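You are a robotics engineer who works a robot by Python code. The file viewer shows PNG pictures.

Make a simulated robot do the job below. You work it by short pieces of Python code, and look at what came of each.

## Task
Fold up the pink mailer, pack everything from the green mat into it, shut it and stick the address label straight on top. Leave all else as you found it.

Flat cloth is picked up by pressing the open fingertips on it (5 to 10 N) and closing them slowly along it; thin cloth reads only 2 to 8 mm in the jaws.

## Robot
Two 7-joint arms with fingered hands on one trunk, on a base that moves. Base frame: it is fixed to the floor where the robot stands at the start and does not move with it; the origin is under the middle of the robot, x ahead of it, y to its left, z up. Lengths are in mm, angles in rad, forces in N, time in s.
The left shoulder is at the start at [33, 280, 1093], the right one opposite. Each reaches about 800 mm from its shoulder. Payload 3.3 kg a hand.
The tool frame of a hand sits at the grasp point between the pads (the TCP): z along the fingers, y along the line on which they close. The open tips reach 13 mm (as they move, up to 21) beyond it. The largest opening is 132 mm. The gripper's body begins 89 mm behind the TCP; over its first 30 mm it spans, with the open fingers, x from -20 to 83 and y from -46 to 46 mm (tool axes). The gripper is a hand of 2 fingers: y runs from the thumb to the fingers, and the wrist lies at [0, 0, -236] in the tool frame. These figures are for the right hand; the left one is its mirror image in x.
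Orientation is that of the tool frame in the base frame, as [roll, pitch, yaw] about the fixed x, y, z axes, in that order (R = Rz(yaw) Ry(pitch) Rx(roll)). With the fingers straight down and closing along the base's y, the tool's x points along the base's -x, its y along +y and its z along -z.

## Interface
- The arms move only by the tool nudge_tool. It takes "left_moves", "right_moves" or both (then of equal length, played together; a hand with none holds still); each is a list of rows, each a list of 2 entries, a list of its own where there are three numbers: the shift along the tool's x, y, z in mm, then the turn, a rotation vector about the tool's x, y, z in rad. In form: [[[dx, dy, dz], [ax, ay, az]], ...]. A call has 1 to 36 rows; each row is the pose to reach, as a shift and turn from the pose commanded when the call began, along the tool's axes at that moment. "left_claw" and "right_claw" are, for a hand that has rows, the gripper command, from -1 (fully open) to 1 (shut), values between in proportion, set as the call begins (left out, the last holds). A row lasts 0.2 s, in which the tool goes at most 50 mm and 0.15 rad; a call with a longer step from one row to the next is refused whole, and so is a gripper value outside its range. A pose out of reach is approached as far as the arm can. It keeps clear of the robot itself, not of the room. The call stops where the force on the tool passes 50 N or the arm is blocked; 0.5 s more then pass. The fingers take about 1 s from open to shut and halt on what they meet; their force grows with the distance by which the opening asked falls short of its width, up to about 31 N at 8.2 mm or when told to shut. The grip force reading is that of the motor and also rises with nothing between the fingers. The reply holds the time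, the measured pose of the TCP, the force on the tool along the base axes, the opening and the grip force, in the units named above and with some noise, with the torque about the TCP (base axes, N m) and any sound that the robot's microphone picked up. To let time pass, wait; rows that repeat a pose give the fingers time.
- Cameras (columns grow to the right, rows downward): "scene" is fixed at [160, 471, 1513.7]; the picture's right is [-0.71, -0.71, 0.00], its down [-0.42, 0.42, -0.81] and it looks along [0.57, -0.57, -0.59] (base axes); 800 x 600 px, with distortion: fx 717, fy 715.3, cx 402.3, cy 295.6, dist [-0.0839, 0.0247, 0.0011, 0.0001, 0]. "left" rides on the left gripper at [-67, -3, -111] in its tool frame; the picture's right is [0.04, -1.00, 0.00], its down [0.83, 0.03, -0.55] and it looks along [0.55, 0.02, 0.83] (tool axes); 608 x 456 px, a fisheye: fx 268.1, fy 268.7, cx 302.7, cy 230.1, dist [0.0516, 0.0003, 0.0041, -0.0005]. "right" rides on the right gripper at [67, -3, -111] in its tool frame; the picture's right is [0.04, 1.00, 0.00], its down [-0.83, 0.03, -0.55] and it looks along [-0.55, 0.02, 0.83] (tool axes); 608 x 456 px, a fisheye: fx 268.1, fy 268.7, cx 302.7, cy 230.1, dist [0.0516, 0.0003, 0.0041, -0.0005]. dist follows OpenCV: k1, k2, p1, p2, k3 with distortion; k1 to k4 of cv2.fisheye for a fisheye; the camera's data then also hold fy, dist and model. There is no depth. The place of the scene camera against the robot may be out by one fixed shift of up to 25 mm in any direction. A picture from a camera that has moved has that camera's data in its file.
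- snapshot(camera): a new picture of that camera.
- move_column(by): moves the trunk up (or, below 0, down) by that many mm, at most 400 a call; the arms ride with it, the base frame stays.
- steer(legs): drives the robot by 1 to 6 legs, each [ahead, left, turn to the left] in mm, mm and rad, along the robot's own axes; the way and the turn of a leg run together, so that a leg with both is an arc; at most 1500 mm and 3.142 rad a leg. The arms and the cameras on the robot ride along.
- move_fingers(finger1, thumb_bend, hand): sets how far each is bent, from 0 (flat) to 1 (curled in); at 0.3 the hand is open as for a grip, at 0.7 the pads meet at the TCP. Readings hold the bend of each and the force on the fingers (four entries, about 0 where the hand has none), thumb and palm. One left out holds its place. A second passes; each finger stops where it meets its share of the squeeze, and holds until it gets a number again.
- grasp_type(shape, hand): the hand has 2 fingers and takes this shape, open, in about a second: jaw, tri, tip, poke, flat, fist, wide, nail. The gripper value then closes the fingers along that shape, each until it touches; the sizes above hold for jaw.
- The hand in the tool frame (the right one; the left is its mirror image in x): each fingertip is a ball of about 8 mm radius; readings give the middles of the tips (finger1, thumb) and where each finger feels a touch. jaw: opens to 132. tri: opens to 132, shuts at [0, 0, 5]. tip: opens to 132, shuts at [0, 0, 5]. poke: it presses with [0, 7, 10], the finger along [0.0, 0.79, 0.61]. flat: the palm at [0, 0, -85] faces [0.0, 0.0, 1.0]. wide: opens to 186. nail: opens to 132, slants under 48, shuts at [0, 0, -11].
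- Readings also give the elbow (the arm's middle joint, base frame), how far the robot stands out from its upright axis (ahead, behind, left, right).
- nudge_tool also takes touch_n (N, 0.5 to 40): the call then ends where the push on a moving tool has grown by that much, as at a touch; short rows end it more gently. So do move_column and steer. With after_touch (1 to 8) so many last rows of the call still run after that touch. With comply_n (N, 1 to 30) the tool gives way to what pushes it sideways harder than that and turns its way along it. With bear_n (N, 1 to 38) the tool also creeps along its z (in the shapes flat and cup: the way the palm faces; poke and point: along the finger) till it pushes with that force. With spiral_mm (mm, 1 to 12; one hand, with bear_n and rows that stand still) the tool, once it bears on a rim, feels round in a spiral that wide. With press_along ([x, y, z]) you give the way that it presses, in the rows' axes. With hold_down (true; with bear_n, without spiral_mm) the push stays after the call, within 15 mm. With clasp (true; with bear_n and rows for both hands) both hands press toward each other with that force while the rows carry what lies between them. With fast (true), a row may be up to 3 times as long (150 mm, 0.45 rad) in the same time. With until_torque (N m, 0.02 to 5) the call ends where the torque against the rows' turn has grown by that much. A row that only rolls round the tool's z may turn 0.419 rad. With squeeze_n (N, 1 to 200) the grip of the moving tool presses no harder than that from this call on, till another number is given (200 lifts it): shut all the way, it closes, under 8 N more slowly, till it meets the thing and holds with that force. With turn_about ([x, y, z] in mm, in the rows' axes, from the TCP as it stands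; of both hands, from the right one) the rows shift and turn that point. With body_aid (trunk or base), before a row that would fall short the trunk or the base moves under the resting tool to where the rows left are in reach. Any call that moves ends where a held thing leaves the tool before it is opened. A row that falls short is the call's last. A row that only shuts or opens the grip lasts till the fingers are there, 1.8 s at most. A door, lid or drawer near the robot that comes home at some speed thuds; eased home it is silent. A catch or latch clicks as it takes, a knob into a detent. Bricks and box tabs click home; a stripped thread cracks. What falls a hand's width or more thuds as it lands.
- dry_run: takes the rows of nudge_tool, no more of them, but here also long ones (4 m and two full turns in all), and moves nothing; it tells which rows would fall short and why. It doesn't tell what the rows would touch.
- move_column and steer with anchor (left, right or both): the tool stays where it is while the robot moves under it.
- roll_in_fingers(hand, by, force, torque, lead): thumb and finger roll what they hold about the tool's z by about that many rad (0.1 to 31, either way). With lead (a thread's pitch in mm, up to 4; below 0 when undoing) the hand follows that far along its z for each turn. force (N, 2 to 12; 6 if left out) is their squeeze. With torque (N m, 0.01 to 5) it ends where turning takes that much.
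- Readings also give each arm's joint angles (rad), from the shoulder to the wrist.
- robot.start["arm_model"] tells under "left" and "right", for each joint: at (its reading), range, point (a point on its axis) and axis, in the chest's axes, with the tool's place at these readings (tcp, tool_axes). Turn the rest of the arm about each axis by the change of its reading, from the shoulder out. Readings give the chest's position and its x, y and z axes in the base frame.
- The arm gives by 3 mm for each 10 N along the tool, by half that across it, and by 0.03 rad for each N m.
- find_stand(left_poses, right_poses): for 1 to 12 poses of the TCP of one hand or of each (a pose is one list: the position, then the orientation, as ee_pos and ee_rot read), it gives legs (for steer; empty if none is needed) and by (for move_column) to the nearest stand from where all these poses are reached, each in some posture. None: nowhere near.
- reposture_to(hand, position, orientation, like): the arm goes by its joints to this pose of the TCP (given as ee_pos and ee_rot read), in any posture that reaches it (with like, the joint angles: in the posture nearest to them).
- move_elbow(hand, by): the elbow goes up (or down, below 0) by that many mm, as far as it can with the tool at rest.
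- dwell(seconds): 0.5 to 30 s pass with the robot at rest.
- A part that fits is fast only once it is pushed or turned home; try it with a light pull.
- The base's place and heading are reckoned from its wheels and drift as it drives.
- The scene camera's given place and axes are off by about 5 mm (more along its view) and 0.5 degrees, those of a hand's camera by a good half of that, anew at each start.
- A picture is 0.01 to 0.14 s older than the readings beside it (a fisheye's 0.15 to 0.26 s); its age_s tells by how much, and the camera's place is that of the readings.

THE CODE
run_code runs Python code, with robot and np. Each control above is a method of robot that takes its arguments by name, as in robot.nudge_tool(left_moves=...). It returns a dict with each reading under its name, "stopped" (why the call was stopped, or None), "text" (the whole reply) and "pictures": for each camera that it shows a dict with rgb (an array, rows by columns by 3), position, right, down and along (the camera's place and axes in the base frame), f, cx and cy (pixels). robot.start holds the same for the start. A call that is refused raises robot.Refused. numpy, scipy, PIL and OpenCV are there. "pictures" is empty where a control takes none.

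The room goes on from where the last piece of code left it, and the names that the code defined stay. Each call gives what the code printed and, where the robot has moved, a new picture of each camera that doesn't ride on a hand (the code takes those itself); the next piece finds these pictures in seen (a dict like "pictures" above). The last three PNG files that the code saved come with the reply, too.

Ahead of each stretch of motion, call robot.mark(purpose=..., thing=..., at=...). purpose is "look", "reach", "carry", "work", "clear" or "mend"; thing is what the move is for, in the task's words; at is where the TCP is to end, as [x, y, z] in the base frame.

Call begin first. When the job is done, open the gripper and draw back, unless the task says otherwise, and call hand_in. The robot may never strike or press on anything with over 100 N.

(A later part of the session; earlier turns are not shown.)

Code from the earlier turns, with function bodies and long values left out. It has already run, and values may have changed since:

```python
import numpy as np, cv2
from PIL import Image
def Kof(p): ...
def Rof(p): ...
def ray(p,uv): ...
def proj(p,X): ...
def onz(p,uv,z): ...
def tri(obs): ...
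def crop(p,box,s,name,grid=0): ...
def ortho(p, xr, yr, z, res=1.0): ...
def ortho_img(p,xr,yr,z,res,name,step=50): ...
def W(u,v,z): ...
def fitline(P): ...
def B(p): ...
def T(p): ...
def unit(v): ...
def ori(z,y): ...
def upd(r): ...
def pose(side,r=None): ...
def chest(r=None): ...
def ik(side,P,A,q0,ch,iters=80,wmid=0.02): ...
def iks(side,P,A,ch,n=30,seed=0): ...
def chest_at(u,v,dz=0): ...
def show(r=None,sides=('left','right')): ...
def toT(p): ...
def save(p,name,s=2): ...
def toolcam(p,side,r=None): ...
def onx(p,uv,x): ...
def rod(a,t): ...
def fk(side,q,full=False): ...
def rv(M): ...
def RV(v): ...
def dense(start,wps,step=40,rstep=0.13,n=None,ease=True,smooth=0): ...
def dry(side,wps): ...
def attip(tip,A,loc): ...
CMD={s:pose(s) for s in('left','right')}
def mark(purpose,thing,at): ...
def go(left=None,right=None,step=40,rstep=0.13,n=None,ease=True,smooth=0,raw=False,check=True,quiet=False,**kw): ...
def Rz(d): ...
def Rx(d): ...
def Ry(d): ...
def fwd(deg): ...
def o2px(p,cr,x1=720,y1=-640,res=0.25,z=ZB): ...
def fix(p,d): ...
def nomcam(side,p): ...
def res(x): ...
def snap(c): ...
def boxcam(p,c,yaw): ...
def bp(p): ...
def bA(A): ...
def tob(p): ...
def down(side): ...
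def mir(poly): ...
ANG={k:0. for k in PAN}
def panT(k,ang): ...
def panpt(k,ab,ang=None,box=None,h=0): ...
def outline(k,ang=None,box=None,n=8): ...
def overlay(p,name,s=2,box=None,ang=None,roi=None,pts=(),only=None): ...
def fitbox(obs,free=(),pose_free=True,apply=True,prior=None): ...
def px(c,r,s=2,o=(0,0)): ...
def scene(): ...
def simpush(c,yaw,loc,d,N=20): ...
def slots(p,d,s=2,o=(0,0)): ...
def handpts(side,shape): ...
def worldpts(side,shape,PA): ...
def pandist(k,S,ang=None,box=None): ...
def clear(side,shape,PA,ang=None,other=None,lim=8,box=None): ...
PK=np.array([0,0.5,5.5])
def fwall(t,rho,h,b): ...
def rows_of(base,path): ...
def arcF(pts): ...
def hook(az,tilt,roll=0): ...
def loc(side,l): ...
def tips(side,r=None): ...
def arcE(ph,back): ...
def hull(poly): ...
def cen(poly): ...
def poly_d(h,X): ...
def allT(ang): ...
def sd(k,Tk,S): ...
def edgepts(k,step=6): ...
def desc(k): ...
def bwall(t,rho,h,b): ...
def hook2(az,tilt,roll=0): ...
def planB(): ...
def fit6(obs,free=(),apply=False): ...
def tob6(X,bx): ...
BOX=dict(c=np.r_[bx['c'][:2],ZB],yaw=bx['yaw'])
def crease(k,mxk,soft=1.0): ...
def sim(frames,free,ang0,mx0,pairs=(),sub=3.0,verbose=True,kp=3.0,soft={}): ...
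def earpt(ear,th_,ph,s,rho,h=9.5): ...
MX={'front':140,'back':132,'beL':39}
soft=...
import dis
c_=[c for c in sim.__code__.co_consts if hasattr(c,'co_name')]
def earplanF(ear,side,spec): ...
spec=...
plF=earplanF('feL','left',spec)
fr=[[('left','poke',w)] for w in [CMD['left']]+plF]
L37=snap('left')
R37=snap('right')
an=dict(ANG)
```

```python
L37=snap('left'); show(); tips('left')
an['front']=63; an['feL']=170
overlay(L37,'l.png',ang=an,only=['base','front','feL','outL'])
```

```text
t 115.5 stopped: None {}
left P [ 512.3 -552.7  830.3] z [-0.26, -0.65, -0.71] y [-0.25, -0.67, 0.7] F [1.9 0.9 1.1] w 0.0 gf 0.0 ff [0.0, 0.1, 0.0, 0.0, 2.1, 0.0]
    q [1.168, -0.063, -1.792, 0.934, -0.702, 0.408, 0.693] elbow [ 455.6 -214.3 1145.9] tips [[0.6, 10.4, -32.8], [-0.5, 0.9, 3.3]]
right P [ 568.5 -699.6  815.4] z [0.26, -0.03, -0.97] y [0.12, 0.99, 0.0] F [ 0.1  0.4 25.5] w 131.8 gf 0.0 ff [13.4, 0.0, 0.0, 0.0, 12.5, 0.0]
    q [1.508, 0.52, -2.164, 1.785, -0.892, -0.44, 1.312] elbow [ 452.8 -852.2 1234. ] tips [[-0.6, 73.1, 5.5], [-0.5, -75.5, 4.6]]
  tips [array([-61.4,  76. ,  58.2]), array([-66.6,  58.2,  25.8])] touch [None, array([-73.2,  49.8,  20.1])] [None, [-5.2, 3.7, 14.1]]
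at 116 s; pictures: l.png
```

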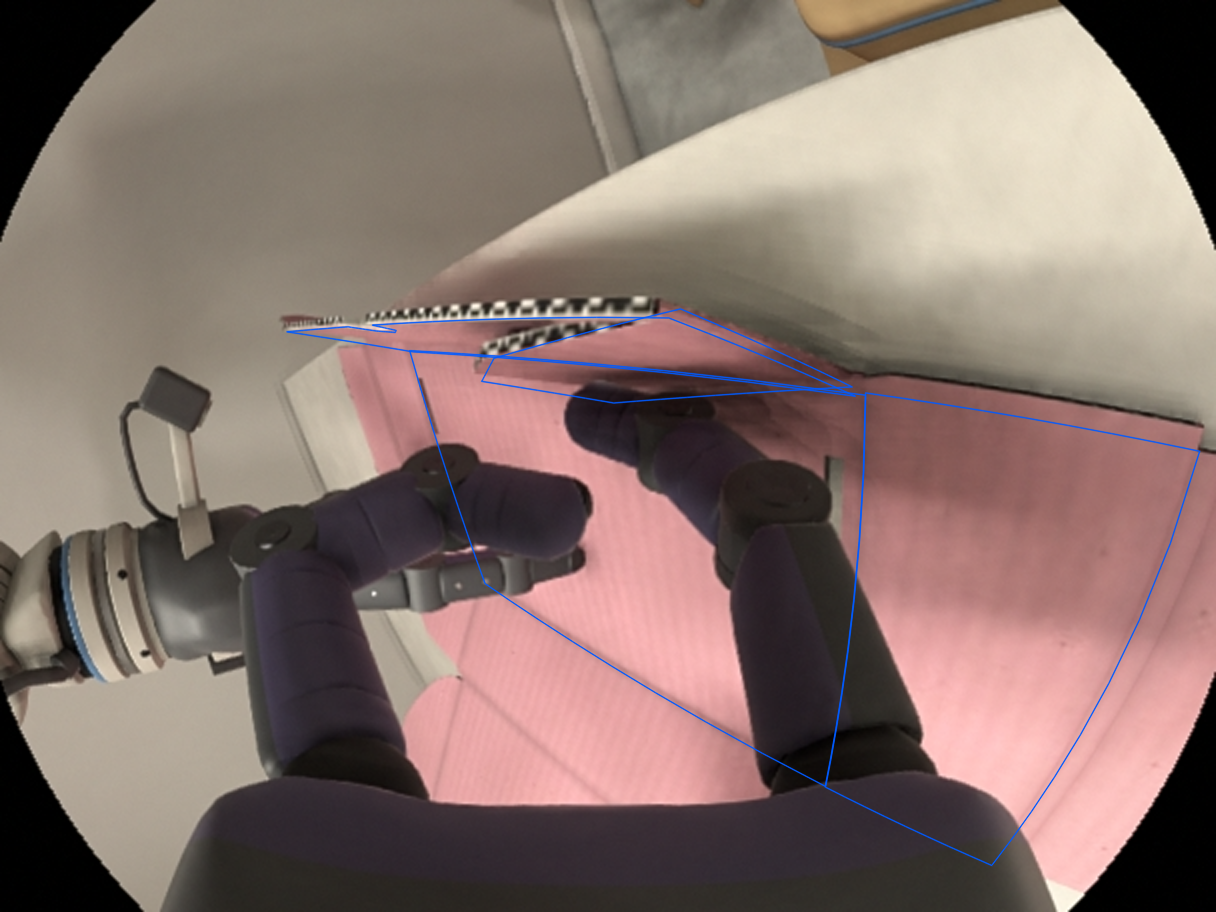

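```python
mark('work','set the crease of the front-left ear',plF[-1][0])
r=robot.dwell(seconds=4); upd(r); show(sides=('left',)); tips('left')
MX['feL']=172
spec=[(64,150,54,22,9.5,-98,45,0),(64,125,54,22,9.5,-92,45,0),(64,100,54,22,9.5,-86,44,0),(64,80,56,22,12,-80,42,0)]
retF=earplanF('feL','left',spec)
mark('clear','front-left ear of the pink mailer',retF[-1][0])
go(left=retF,n=7)
L38=snap('left'); R38=snap('right')
ANG['front']=63; ANG['feL']=85
overlay(L38,'l.png',only=['base','front','feL','outL','beL','back'])
```

```text
t 119.5 stopped: None {}
left P [ 512.2 -553.   830.8] z [-0.26, -0.65, -0.71] y [-0.25, -0.67, 0.7] F [ 2.5 -0.4  2.9] w 0.0 gf 0.0 ff [0.1, 0.0, 0.0, 0.1, 3.0, 0.0]
    q [1.168, -0.063, -1.792, 0.934, -0.702, 0.408, 0.695] elbow [ 455.6 -214.3 1145.9] tips [[0.6, 10.4, -32.8], [0.2, -0.6, 4.1]]
  tips [array([-61.4,  75.8,  58.6]), array([-65.9,  58.2,  24.7])] touch [None, array([-73.6,  50.5,  18.9])] [None, [-5.7, 1.8, 14.7]]
NOTE ["left joints allow a turn about the tool's z of: [4.538, -2.793]"]
t 122.1 stopped: None {}
left P [ 555.3 -486.9  846.9] z [0.0, -0.66, -0.75] y [0.01, -0.75, 0.66] F [0.6 0.2 0.3] w 0.0 gf 0.0 ff [0.1, 0.0, 0.1, 0.0, 0.1, 0.0]
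    q [1.143, 0.267, -1.658, 1.377, -0.653, 0.009, 0.981] elbow [ 457.7 -119.4 1139.4] tips [[0.6, 10.4, -32.8], [0.2, -0.6, 4.1]]
at 122 s; pictures: scene, l.png
```

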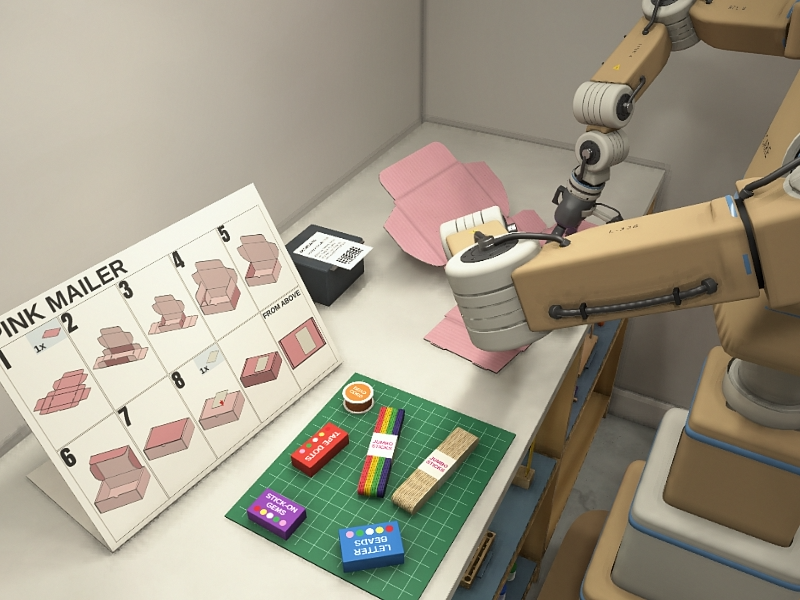

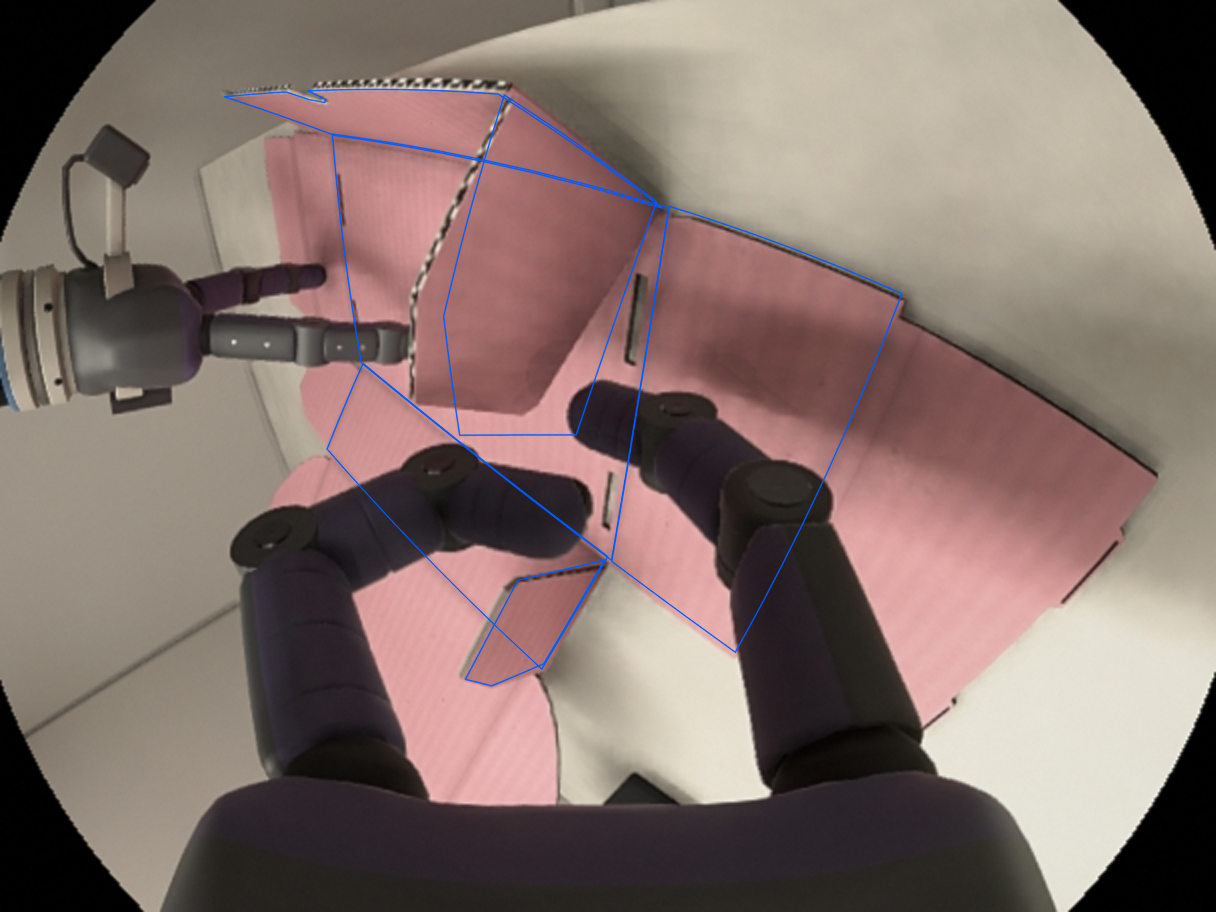

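```python
obs=[(L38,'front',(-138,109),px(512,90)),(L38,'front',(-138,-109),px(224,95)),(L38,'feL',(-133,153),px(416,295)),(L38,'feL',(-120,178),px(413,402)),(L38,'feL',(-76,178),px(528,414))]
fitbox(obs,free=('front','feL'),pose_free=False)
obs=[(L38,'beL',(76,178),px(515,580)),(L38,'beL',(120,178),px(463,678))]
fitbox(obs,free=('back','beL'),pose_free=False,apply=False)
overlay(L38,'l.png',only=['base','front','feL','outL','beL','back'])
```

```text
fit [ 567.1 -623.4  802.8] -9.23 {'front': np.float64(61.6), 'feL': np.float64(98.0)} res [-5.5 -1.9  0.5 -0.9 -0.2 -1.8  2.4 -2.1  4.  -2.9]
fit [ 567.1 -623.4  802.8] -9.23 {'back': np.float64(36.5), 'beL': np.float64(85.8)} res [-0.1 -0.1  0.2  0.1]
at 122 s; pictures: l.png
```

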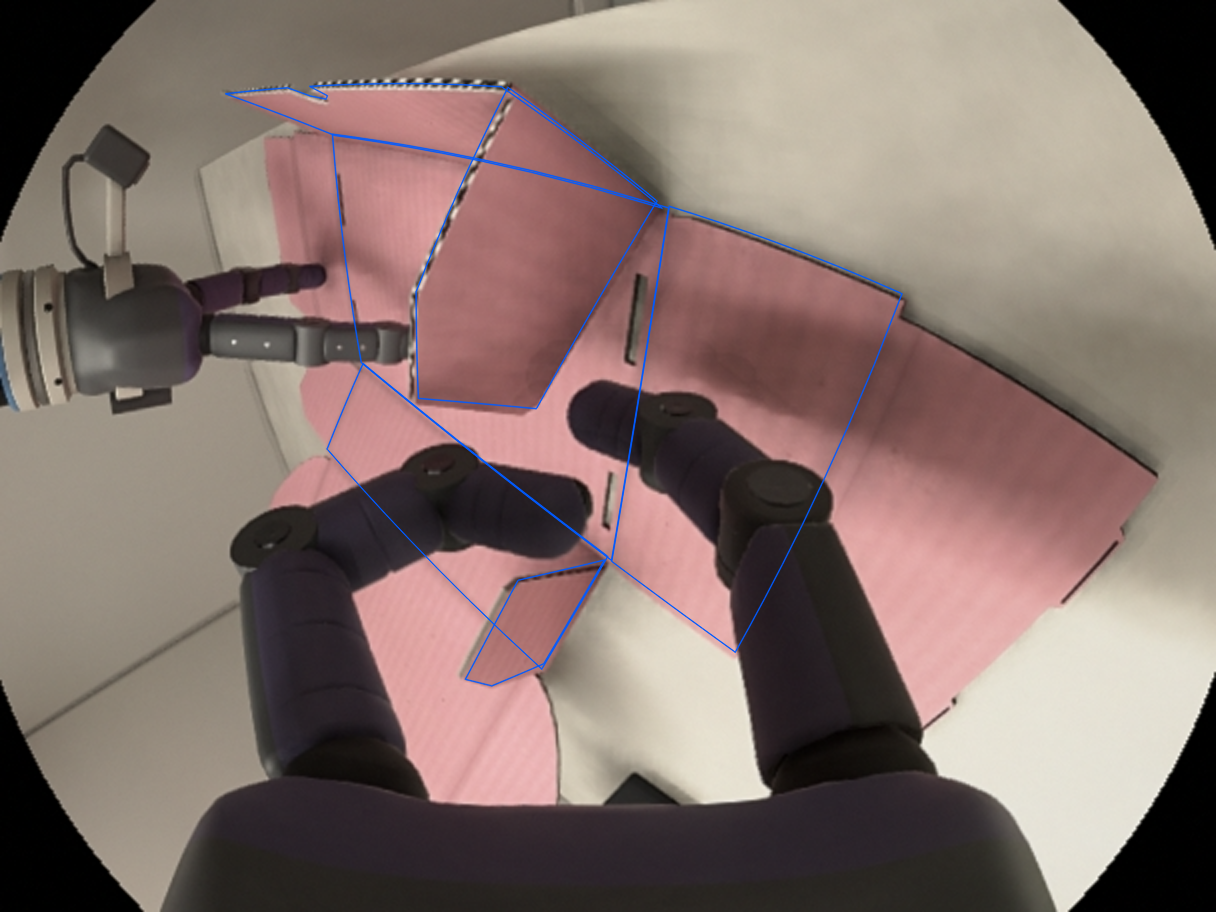

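```python
ANG['back']=36.5; ANG['beL']=86
BAR=np.array([0,-8.,-2.5])     # middle of the thumb's last link in poke
def eartop(wall,th,s,rho,b):
    sg=1 if wall=='back' else -1
    t=np.radians(th)
    return bp((sg*(73.5+rho*np.cos(t)-s*np.sin(t)),b,rho*np.sin(t)+s*np.cos(t)))
AB=bA(hook2(-78,46,0))
app=[attip(bp((20,150,85)),AB,BAR),attip(bp((95,135,104)),AB,BAR),attip(eartop('back',36.5,44,86,113),AB,BAR),attip(eartop('back',36.5,42,73,112),AB,BAR)]
ths=(40,50,60,70,80,88,91.5)
upB=[attip(eartop('back',t,42-8*(t-36.5)/55,68 if t<90 else 66.5,112-2.5*(t-36.5)/55),AB,BAR) for t in ths]
for w in dense(CMD['left'],app,n=9): print(tob(w[0]),clear('left','poke',w,ANG,other=('right','open',pose('right')),lim=14))
an=dict(ANG)
for t,w in zip(ths,upB):
    an['back']=t
    print(t,tob(w[0]),clear('left','poke',w,an,other=('right','open',pose('right')),lim=20),clear('right','open',pose('right'),an,lim=20))
print(dry('left',app+upB))
```

```text
[-26.1 135.3  53.5] {}
[ -6.3 138.4  68.3] {}
[ 13.6 141.6  83.1] {}
[ 35.8 140.   92.6] {}
[ 59.6 135.2  98.7] {}
[ 83.3 130.4 104.7] {}
[103.3 120.9 102.5] {}
[117.5 105.8  90. ] {}
[108.7 104.8  81.2] {'th-beL': 5.0}
40 [100.5 104.6  79.5] {'th-beL': 0.1} {'th-outR': 0.2, 'th-table': 2.1, 'f1-base': 0.7, 'f1-table': 2.6}
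50 [ 88.1 104.2  81.8] {'th-beL': 0.1} {'th-outR': 0.2, 'th-table': 2.1, 'f1-base': 0.7, 'f1-table': 2.6}
60 [ 75.6 103.7  82.2] {'th-beL': 0.1} {'th-outR': 0.2, 'th-table': 2.1, 'f1-base': 0.7, 'f1-table': 2.6}
70 [ 63.4 103.3  80.6] {'th-beL': 0.1} {'th-outR': 0.2, 'th-table': 2.1, 'f1-base': 0.7, 'f1-table': 2.6}
80 [ 51.7 102.8  77.2] {'th-beL': 0.1} {'th-outR': 0.2, 'th-table': 2.1, 'f1-base': 0.7, 'f1-table': 2.6}
88 [ 42.9 102.5  73.2] {'th-beL': 0.1, 'palm-dustL': 20.0} {'th-outR': 0.2, 'th-table': 2.1, 'f1-base': 0.7, 'f1-table': 2.6}
91.5 [ 39.3 102.3  69.6] {'th-beL': -1.4, 'f1-lid': 15.5, 'f1-dustL': 15.9, 'palm-dustL': 16.4} {'th-outR': 0.2, 'th-table': 2.1, 'f1-base': 0.7, 'f1-table': 2.6}
left hand would fall short: row 3, 4, 5 (row 3: the arm is stretched; short by 17.0 mm and 0.0 rad; another posture of the arm reaches the last pose; with body_aid the robot looks for a place from which the rows are in reach)
left fingertips at the last pose, as now bent (base frame): [[746.0, -305.0, 902.0], [753.0, -323.0, 868.0]]
at 122 s; pictures: scene
```

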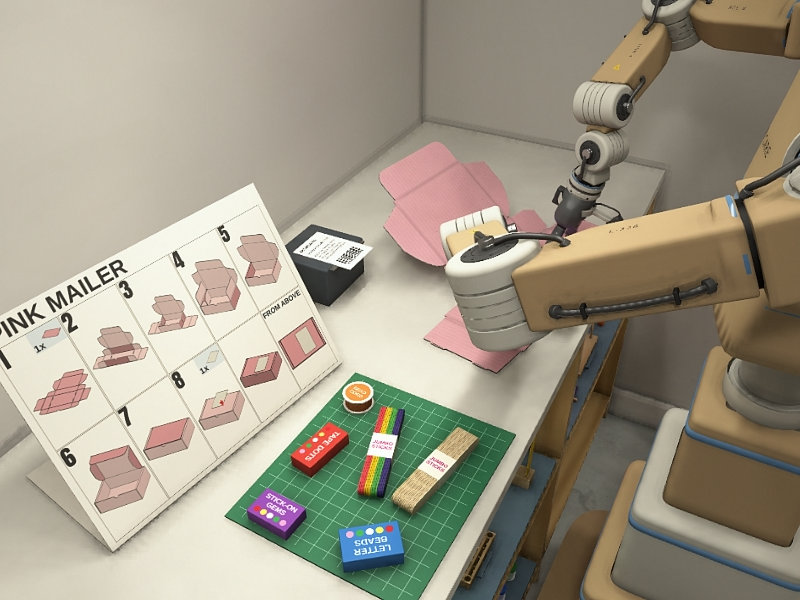

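```python
def barori(az,tilt,d=(0,-1,0)):
    z=hook2(az,tilt,0)[:,2]; d=np.array(d,float)
    return ori(z,d-(d@z)*z)
AB=bA(barori(-58,52))
print(AB, tob(BOX['c']+AB@unit(np.array([0,16.5,15.5]))))
app=[attip(bp((20,150,85)),bA(barori(-70,48)),BAR),attip(bp((92,135,104)),AB,BAR),attip(eartop('back',36.5,44,84,113),AB,BAR),attip(eartop('back',36.5,42,73,112),AB,BAR)]
upB=[attip(eartop('back',t,42-8*(t-36.5)/55,68 if t<90 else 66.5,112-2.5*(t-36.5)/55),AB,BAR) for t in ths]
for w in dense(CMD['left'],app,n=9): print(tob(w[0]),clear('left','poke',w,ANG,other=('right','open',pose('right')),lim=14))
an=dict(ANG)
for t,w in zip(ths,upB):
    an['back']=t
    print(t,tob(w[0]),clear('left','poke',w,an,other=('right','open',pose('right')),lim=20))
print(dry('left',app+upB))
```

```text
[[ 0.8 -0.5  0.3]
 [-0.1 -0.7 -0.7]
 [ 0.6  0.6 -0.6]] [ 0. -1. -0.]
[-29.3 134.8  51.3] {}
[-15.7 137.   61.9] {}
[ -2.1 139.2  72.4] {}
[ 11.4 141.4  82.9] {}
[ 32.4 139.6  92.1] {}
[ 61.9 133.4  99.7] {'th-beL': 13.9}
[ 90.9 126.5 106.2] {}
[110.2 108.   90.4] {}
[105.2 104.4  80.1] {'th-beL': 5.6}
40 [ 97.  104.2  78.4] {'th-beL': 0.7, 'f1-beL': 19.6}
50 [ 84.6 103.8  80.7] {'th-beL': 0.7}
60 [ 72.1 103.3  81.1] {'th-beL': 0.6}
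70 [ 59.9 102.9  79.5] {'th-beL': 0.5}
80 [ 48.2 102.4  76. ] {'th-beL': 0.4}
88 [ 39.4 102.   72. ] {'th-beL': 0.3}
91.5 [ 35.8 101.9  68.5] {'th-beL': -1.2}
every row is in reach
left fingertips at the last pose, as now bent (base frame): [[728.0, -309.0, 897.0], [751.0, -324.0, 867.0]]
at 122 s; pictures: scene
```

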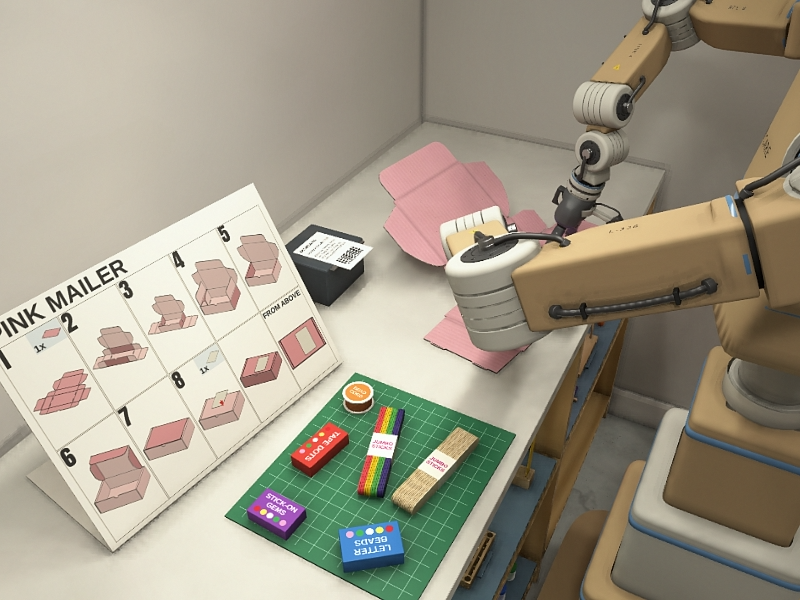

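```python
mark('reach','left back ear of the pink mailer',app[-1][0])
go(left=app,n=10,smooth=1)
print(tob(CMD['left'][0]),tob(pose('left')[0]))
L39=snap('left'); overlay(L39,'l.png',only=['base','front','feL','outL','beL','back','lid','dustL'])
```

```text
NOTE ["left joints allow a turn about the tool's z of: [4.189, -3.84]"]
t 124.6 stopped: None {}
left P [ 691.3 -537.5  879.1] z [0.3, -0.72, -0.63] y [-0.48, -0.68, 0.55] F [-0.   1.3  0.7] w 0.0 gf 0.0 ff [0.1, 0.0, 0.0, 0.1, 0.1, 0.0]
    q [1.206, 0.04, -1.751, 0.934, -0.34, 0.086, 0.461] elbow [ 464.8 -185.6 1153.5] tips [[0.6, 10.4, -32.8], [0.2, -0.6, 4.1]]
[105.2 104.4  80.1] [108.7 104.7  76.3]
at 125 s; pictures: scene, l.png
```

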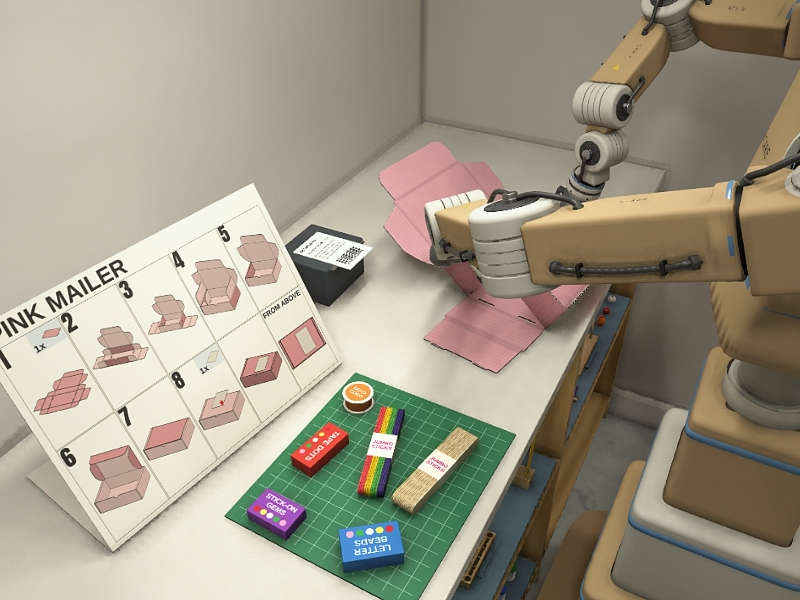

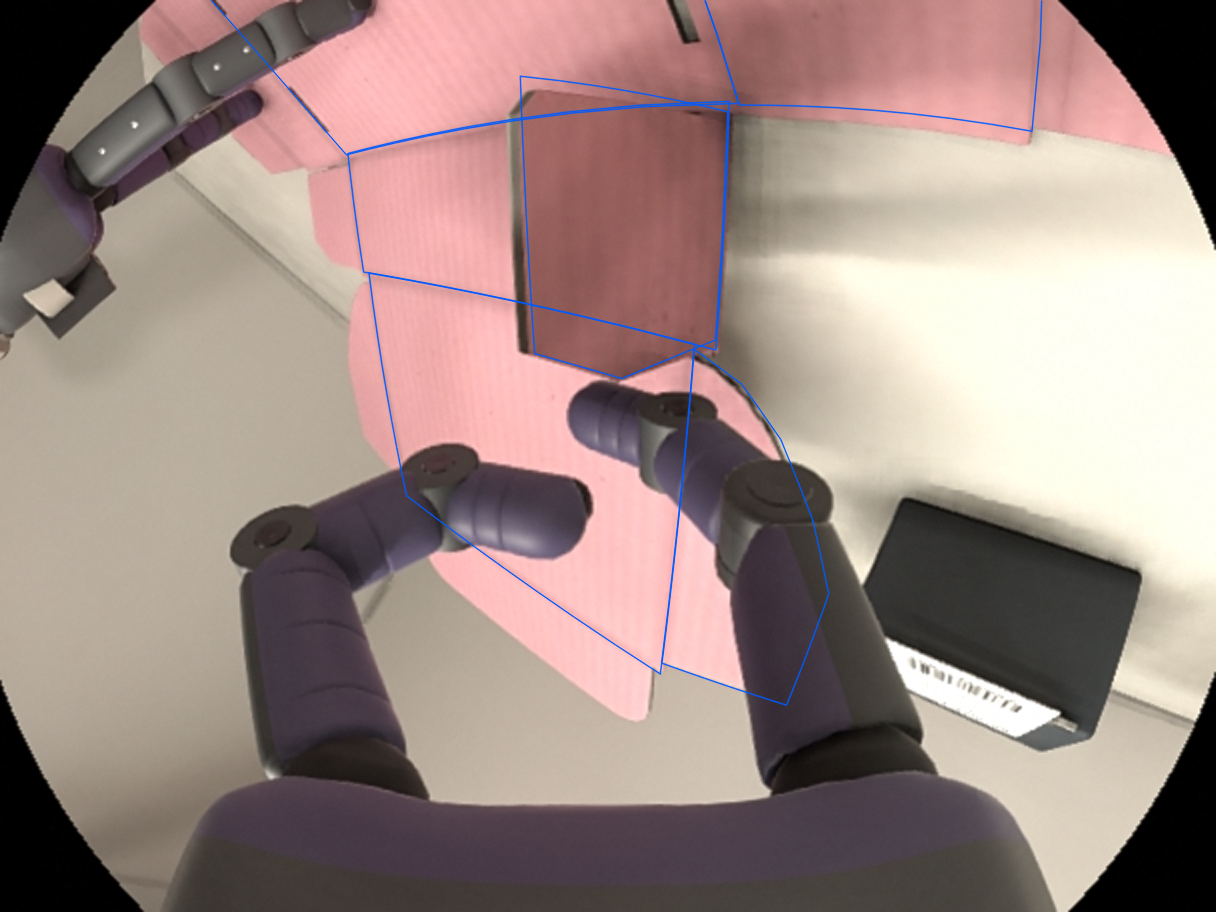

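```python
mark('work','stand the back wall of the pink mailer upright',upB[-1][0])
go(left=upB,n=9)
print(tob(CMD['left'][0]),tob(pose('left')[0])); tips('left')
L40=snap('left'); R40=snap('right')
an=dict(ANG); an['back']=90; an['beL']=90
overlay(L40,'l.png',ang=an,only=['base','front','feL','outL','beL','back','lid','dustL']); overlay(R40,'r.png',ang=an)
```

```text
NOTE ["left joints allow a turn about the tool's z of: [4.014, -3.665]"]
t 126.9 stopped: None {}
left P [ 622.1 -531.7  870.8] z [0.31, -0.72, -0.63] y [-0.48, -0.68, 0.55] F [1.  0.3 7.3] w 0.0 gf 0.0 ff [0.0, 0.0, 0.0, 0.0, 6.7, 0.0]
    q [1.15, 0.202, -1.772, 1.353, -0.278, -0.194, 0.48] elbow [ 460.  -137.6 1141.2] tips [[0.6, 10.4, -32.8], [0.6, 1.3, 4.1]]
[ 35.8 101.9  68.5] [39.5 99.3 68. ]
  tips [array([ 22.5, 113. ,  94.6]), array([41.3, 95.6, 66.5])] touch [None, array([ 42.8, 106.6,  58.2])] [None, [-2.7, -12.1, 2.7]]
at 127 s; pictures: scene, l.png, r.png
```

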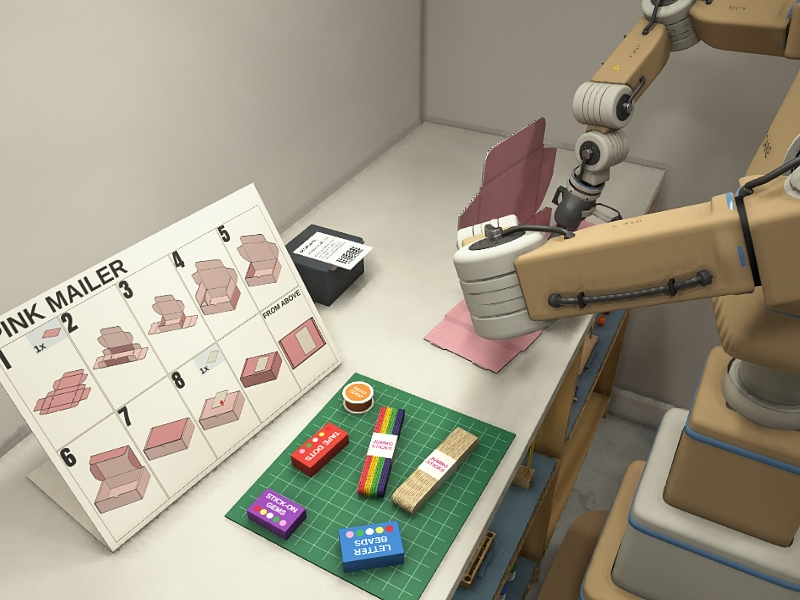

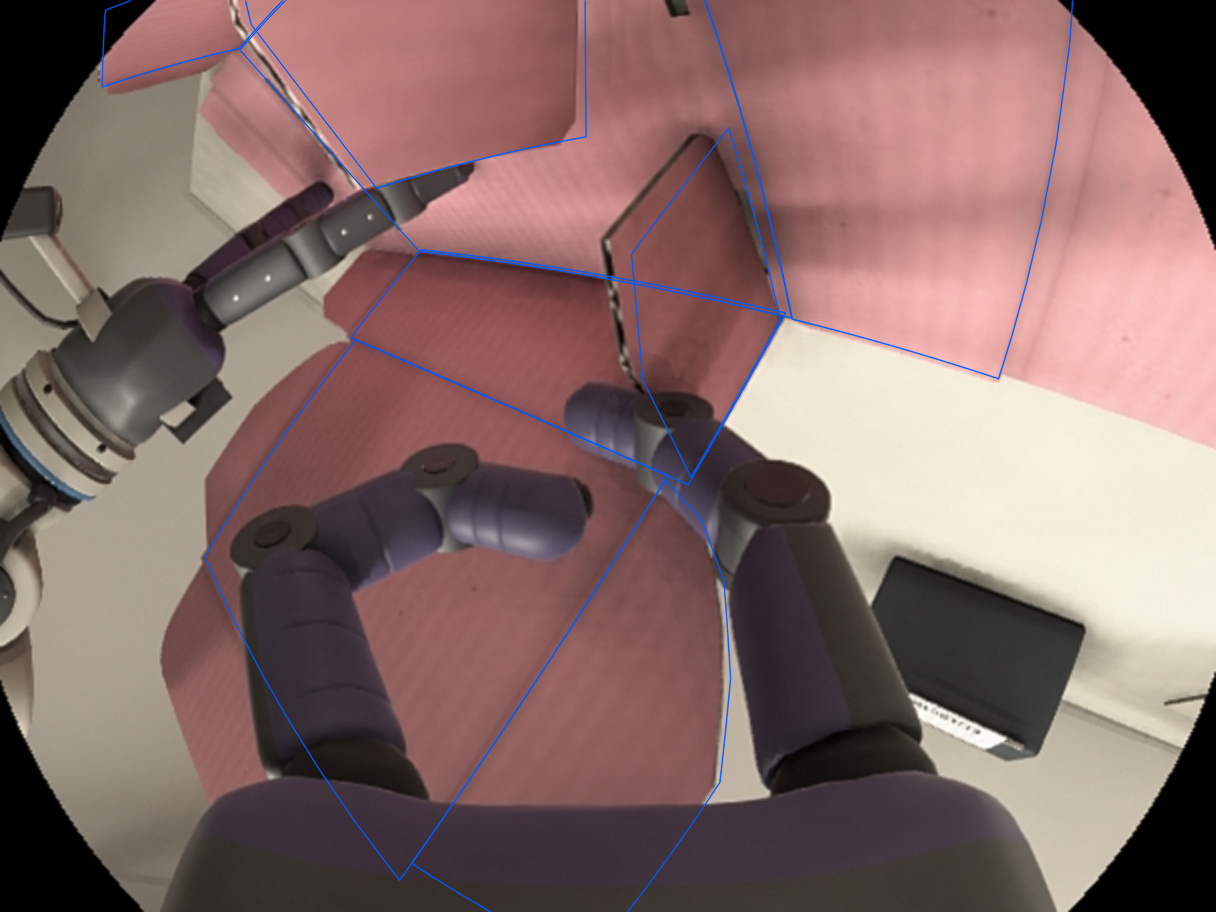

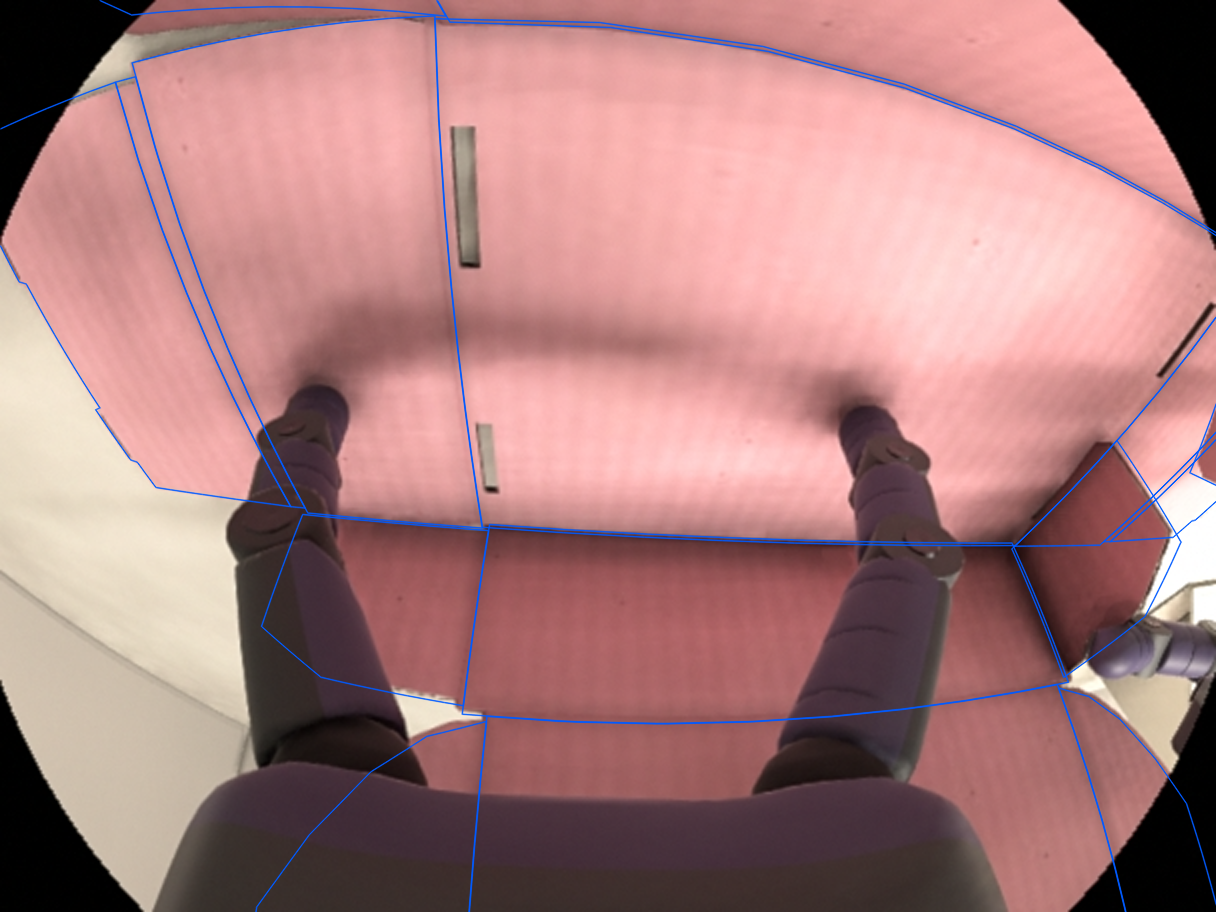

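```python
ANG['back']=91; ANG['beL']=95
La=snap('left')
r=robot.dwell(seconds=12); upd(r); show()
Lb=snap('left')
r=robot.dwell(seconds=13); upd(r); show()
Lc=snap('left')
im=np.concatenate([p['rgb'][0:130,0:340] for p in (La,Lb,Lc)],0)
Image.fromarray(im).resize((340*3,390*3),Image.BICUBIC).save('c.png')
```

```text
t 138.9 stopped: None {}
left P [ 622.5 -530.5  871.5] z [0.3, -0.72, -0.63] y [-0.48, -0.68, 0.55] F [-1.4 -1.  10. ] w 0.0 gf 0.1 ff [0.0, 0.1, 0.0, 0.1, 9.7, 0.1]
    q [1.15, 0.202, -1.77, 1.353, -0.278, -0.192, 0.48] elbow [ 460.  -137.6 1141.2] tips [[0.6, 10.4, -32.8], [-0.1, 0.5, 5.0]]
right P [ 568.4 -699.7  815.2] z [0.25, -0.03, -0.97] y [0.12, 0.99, 0.0] F [ 0.7 -0.5 24.4] w 132.1 gf 0.0 ff [12.7, 0.0, 0.0, 0.1, 11.9, 0.0]
    q [1.506, 0.518, -2.166, 1.778, -0.888, -0.438, 1.307] elbow [ 453.8 -852.6 1233.4] tips [[-0.6, 74.0, 5.1], [0.0, -75.4, 3.4]]
t 151.9 stopped: None {}
left P [ 622.5 -530.4  871.4] z [0.3, -0.72, -0.63] y [-0.48, -0.68, 0.55] F [-1.1 -0.2  9.7] w 0.0 gf 0.1 ff [0.0, 0.0, 0.0, 0.0, 9.5, 0.0]
    q [1.15, 0.202, -1.77, 1.353, -0.278, -0.192, 0.48] elbow [ 460.  -137.6 1141.2] tips [[0.6, 10.4, -32.8], [-0.1, 0.5, 5.0]]
right P [ 568.4 -699.9  815.3] z [0.25, -0.03, -0.97] y [0.12, 0.99, 0.0] F [ 1.1 -1.3 24.7] w 132.2 gf 0.0 ff [12.6, 0.0, 0.0, 0.1, 12.4, 0.0]
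    q [1.506, 0.517, -2.166, 1.778, -0.89, -0.438, 1.307] elbow [ 453.8 -852.6 1233.4] tips [[-0.6, 74.0, 5.1], [-0.7, -75.4, 4.9]]
at 152 s; pictures: scene, c.png
```

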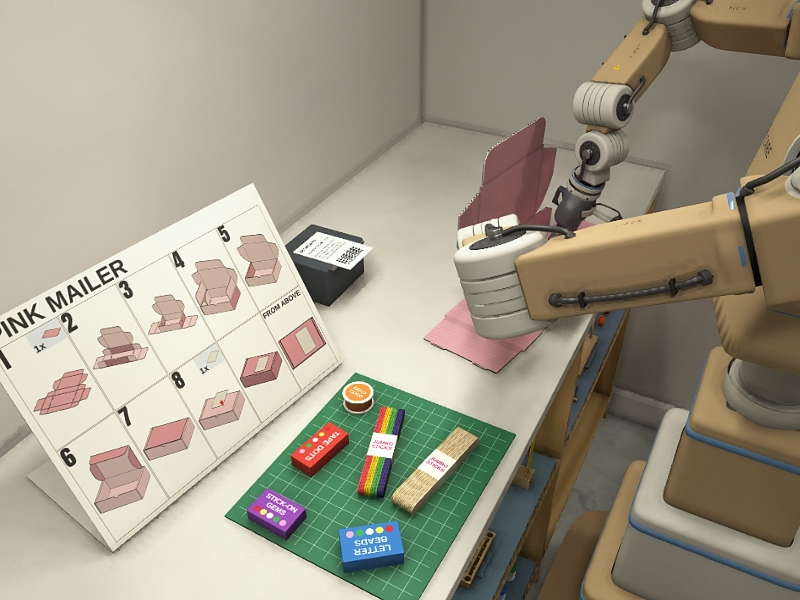

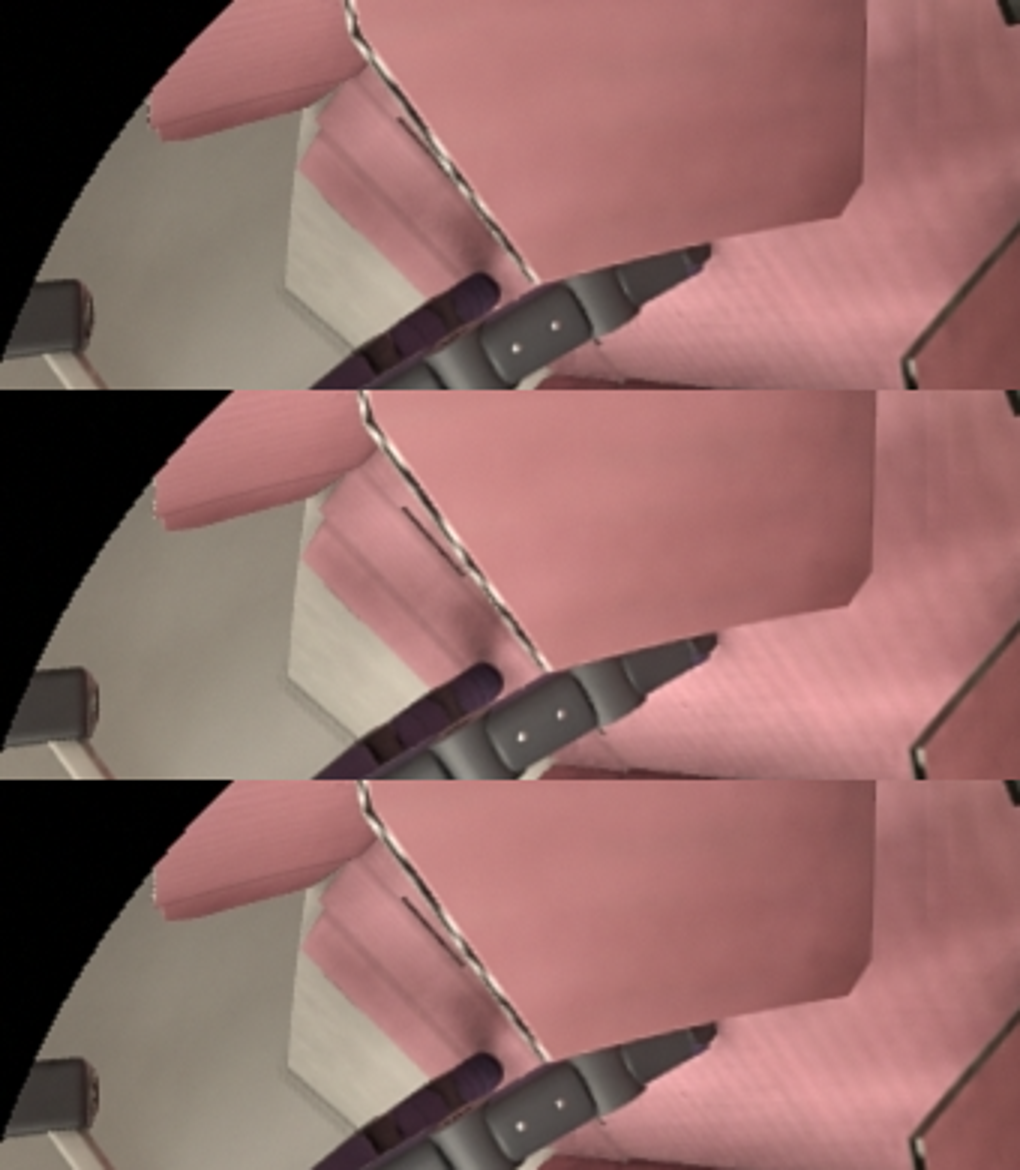

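```python
rel=[attip(eartop('back',87,35,68,110),AB,BAR),attip(eartop('back',80,36,69,110),AB,BAR),attip(eartop('back',76,44,76,111),AB,BAR)]
mark('clear','back wall of the pink mailer',rel[-1][0])
go(left=rel,n=5)
L41=snap('left'); R41=snap('right')
ANG['back']=80
overlay(L41,'l.png',only=['base','front','feL','outL','beL','back','lid','dustL']); overlay(R41,'r.png')
```

```text
NOTE ["left joints allow a turn about the tool's z of: [4.014, -3.491]"]
t 153.4 stopped: None {}
left P [ 635.9 -530.5  887.3] z [0.3, -0.71, -0.63] y [-0.48, -0.69, 0.55] F [0.3 0.2 1.5] w 0.0 gf 0.0 ff [0.0, 0.0, 0.1, 0.0, 0.4, 0.0]
    q [1.187, 0.201, -1.745, 1.342, -0.325, -0.169, 0.503] elbow [ 465.8 -139.7 1151.8] tips [[0.6, 10.4, -32.8], [-0.2, -5.7, 6.8]]
at 154 s; pictures: scene, l.png, r.png
```

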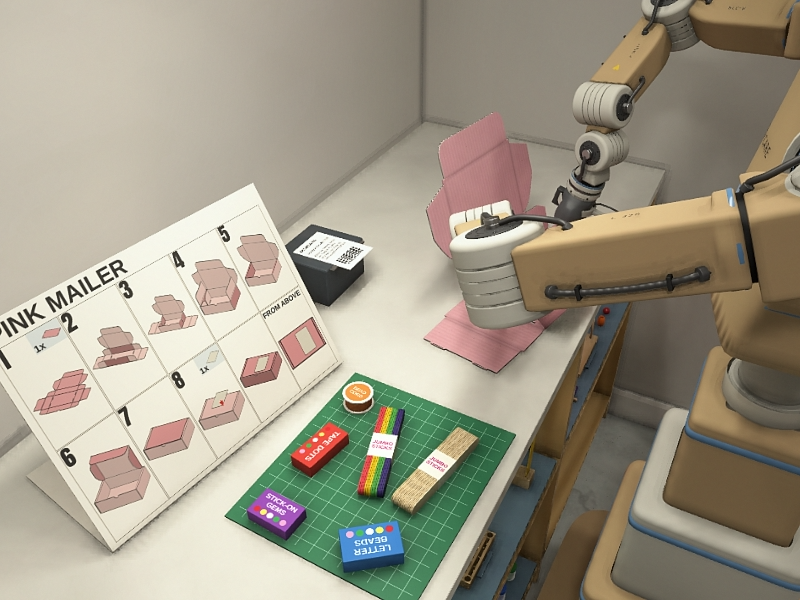

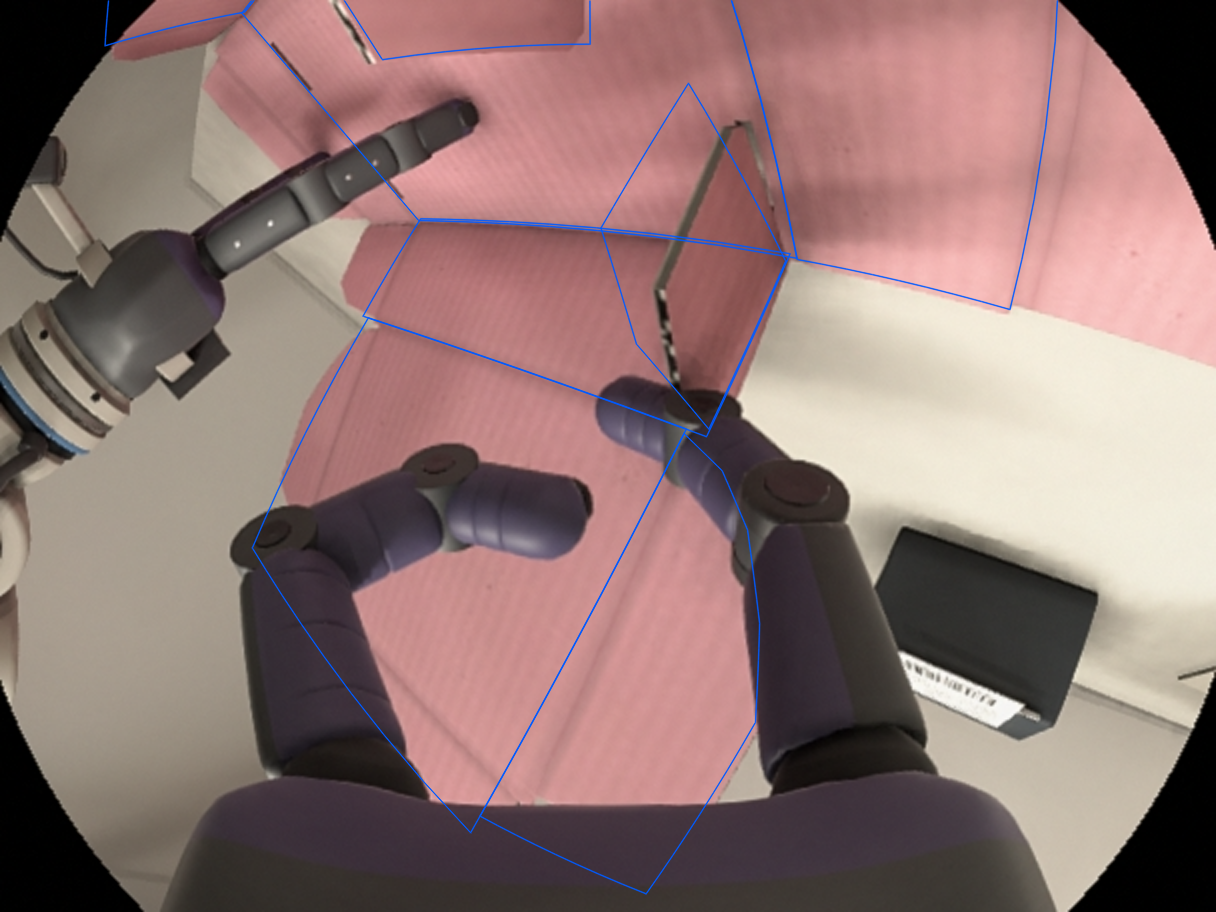

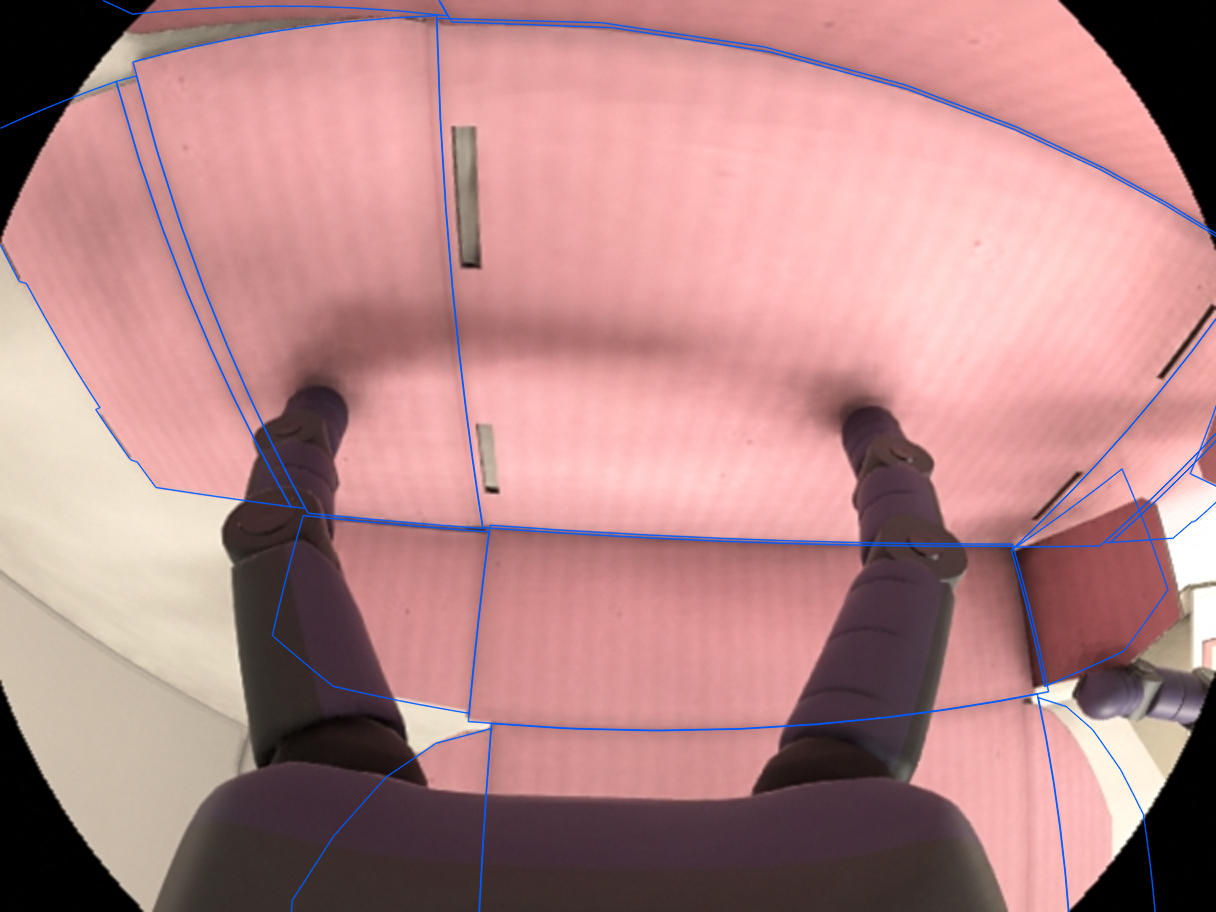

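```python
obs=[(R41,'back',(138.5,109),px(1037,692)),(R41,'beL',(76,178),px(1153,495)),(R41,'beL',(120,178),px(1180,615)),(L41,'beL',(120,178),px(660,290)),(L41,'beL',(76,178),px(738,115))]
fitbox(obs,free=('back','beL'),pose_free=False)
tips('left')
print(clear('left','poke',pose('left')))
```

```text
fit [ 567.1 -623.4  802.8] -9.23 {'back': np.float64(72.7), 'beL': np.float64(81.9)} res [-1.7  1.1 -0.9 -0.6  0.4  1.1  0.5  0.9 -0.2 -2.7]
  tips [array([ 36.1, 116.4, 111.2]), array([ 57.6, 102.6,  77. ])] touch [None, array([ 56. , 114.2,  69.6])] [None, [-5.7, -17.9, 3.1]]
{'th-beL': 5.2}
at 154 s; pictures: none, as the robot has not moved
```

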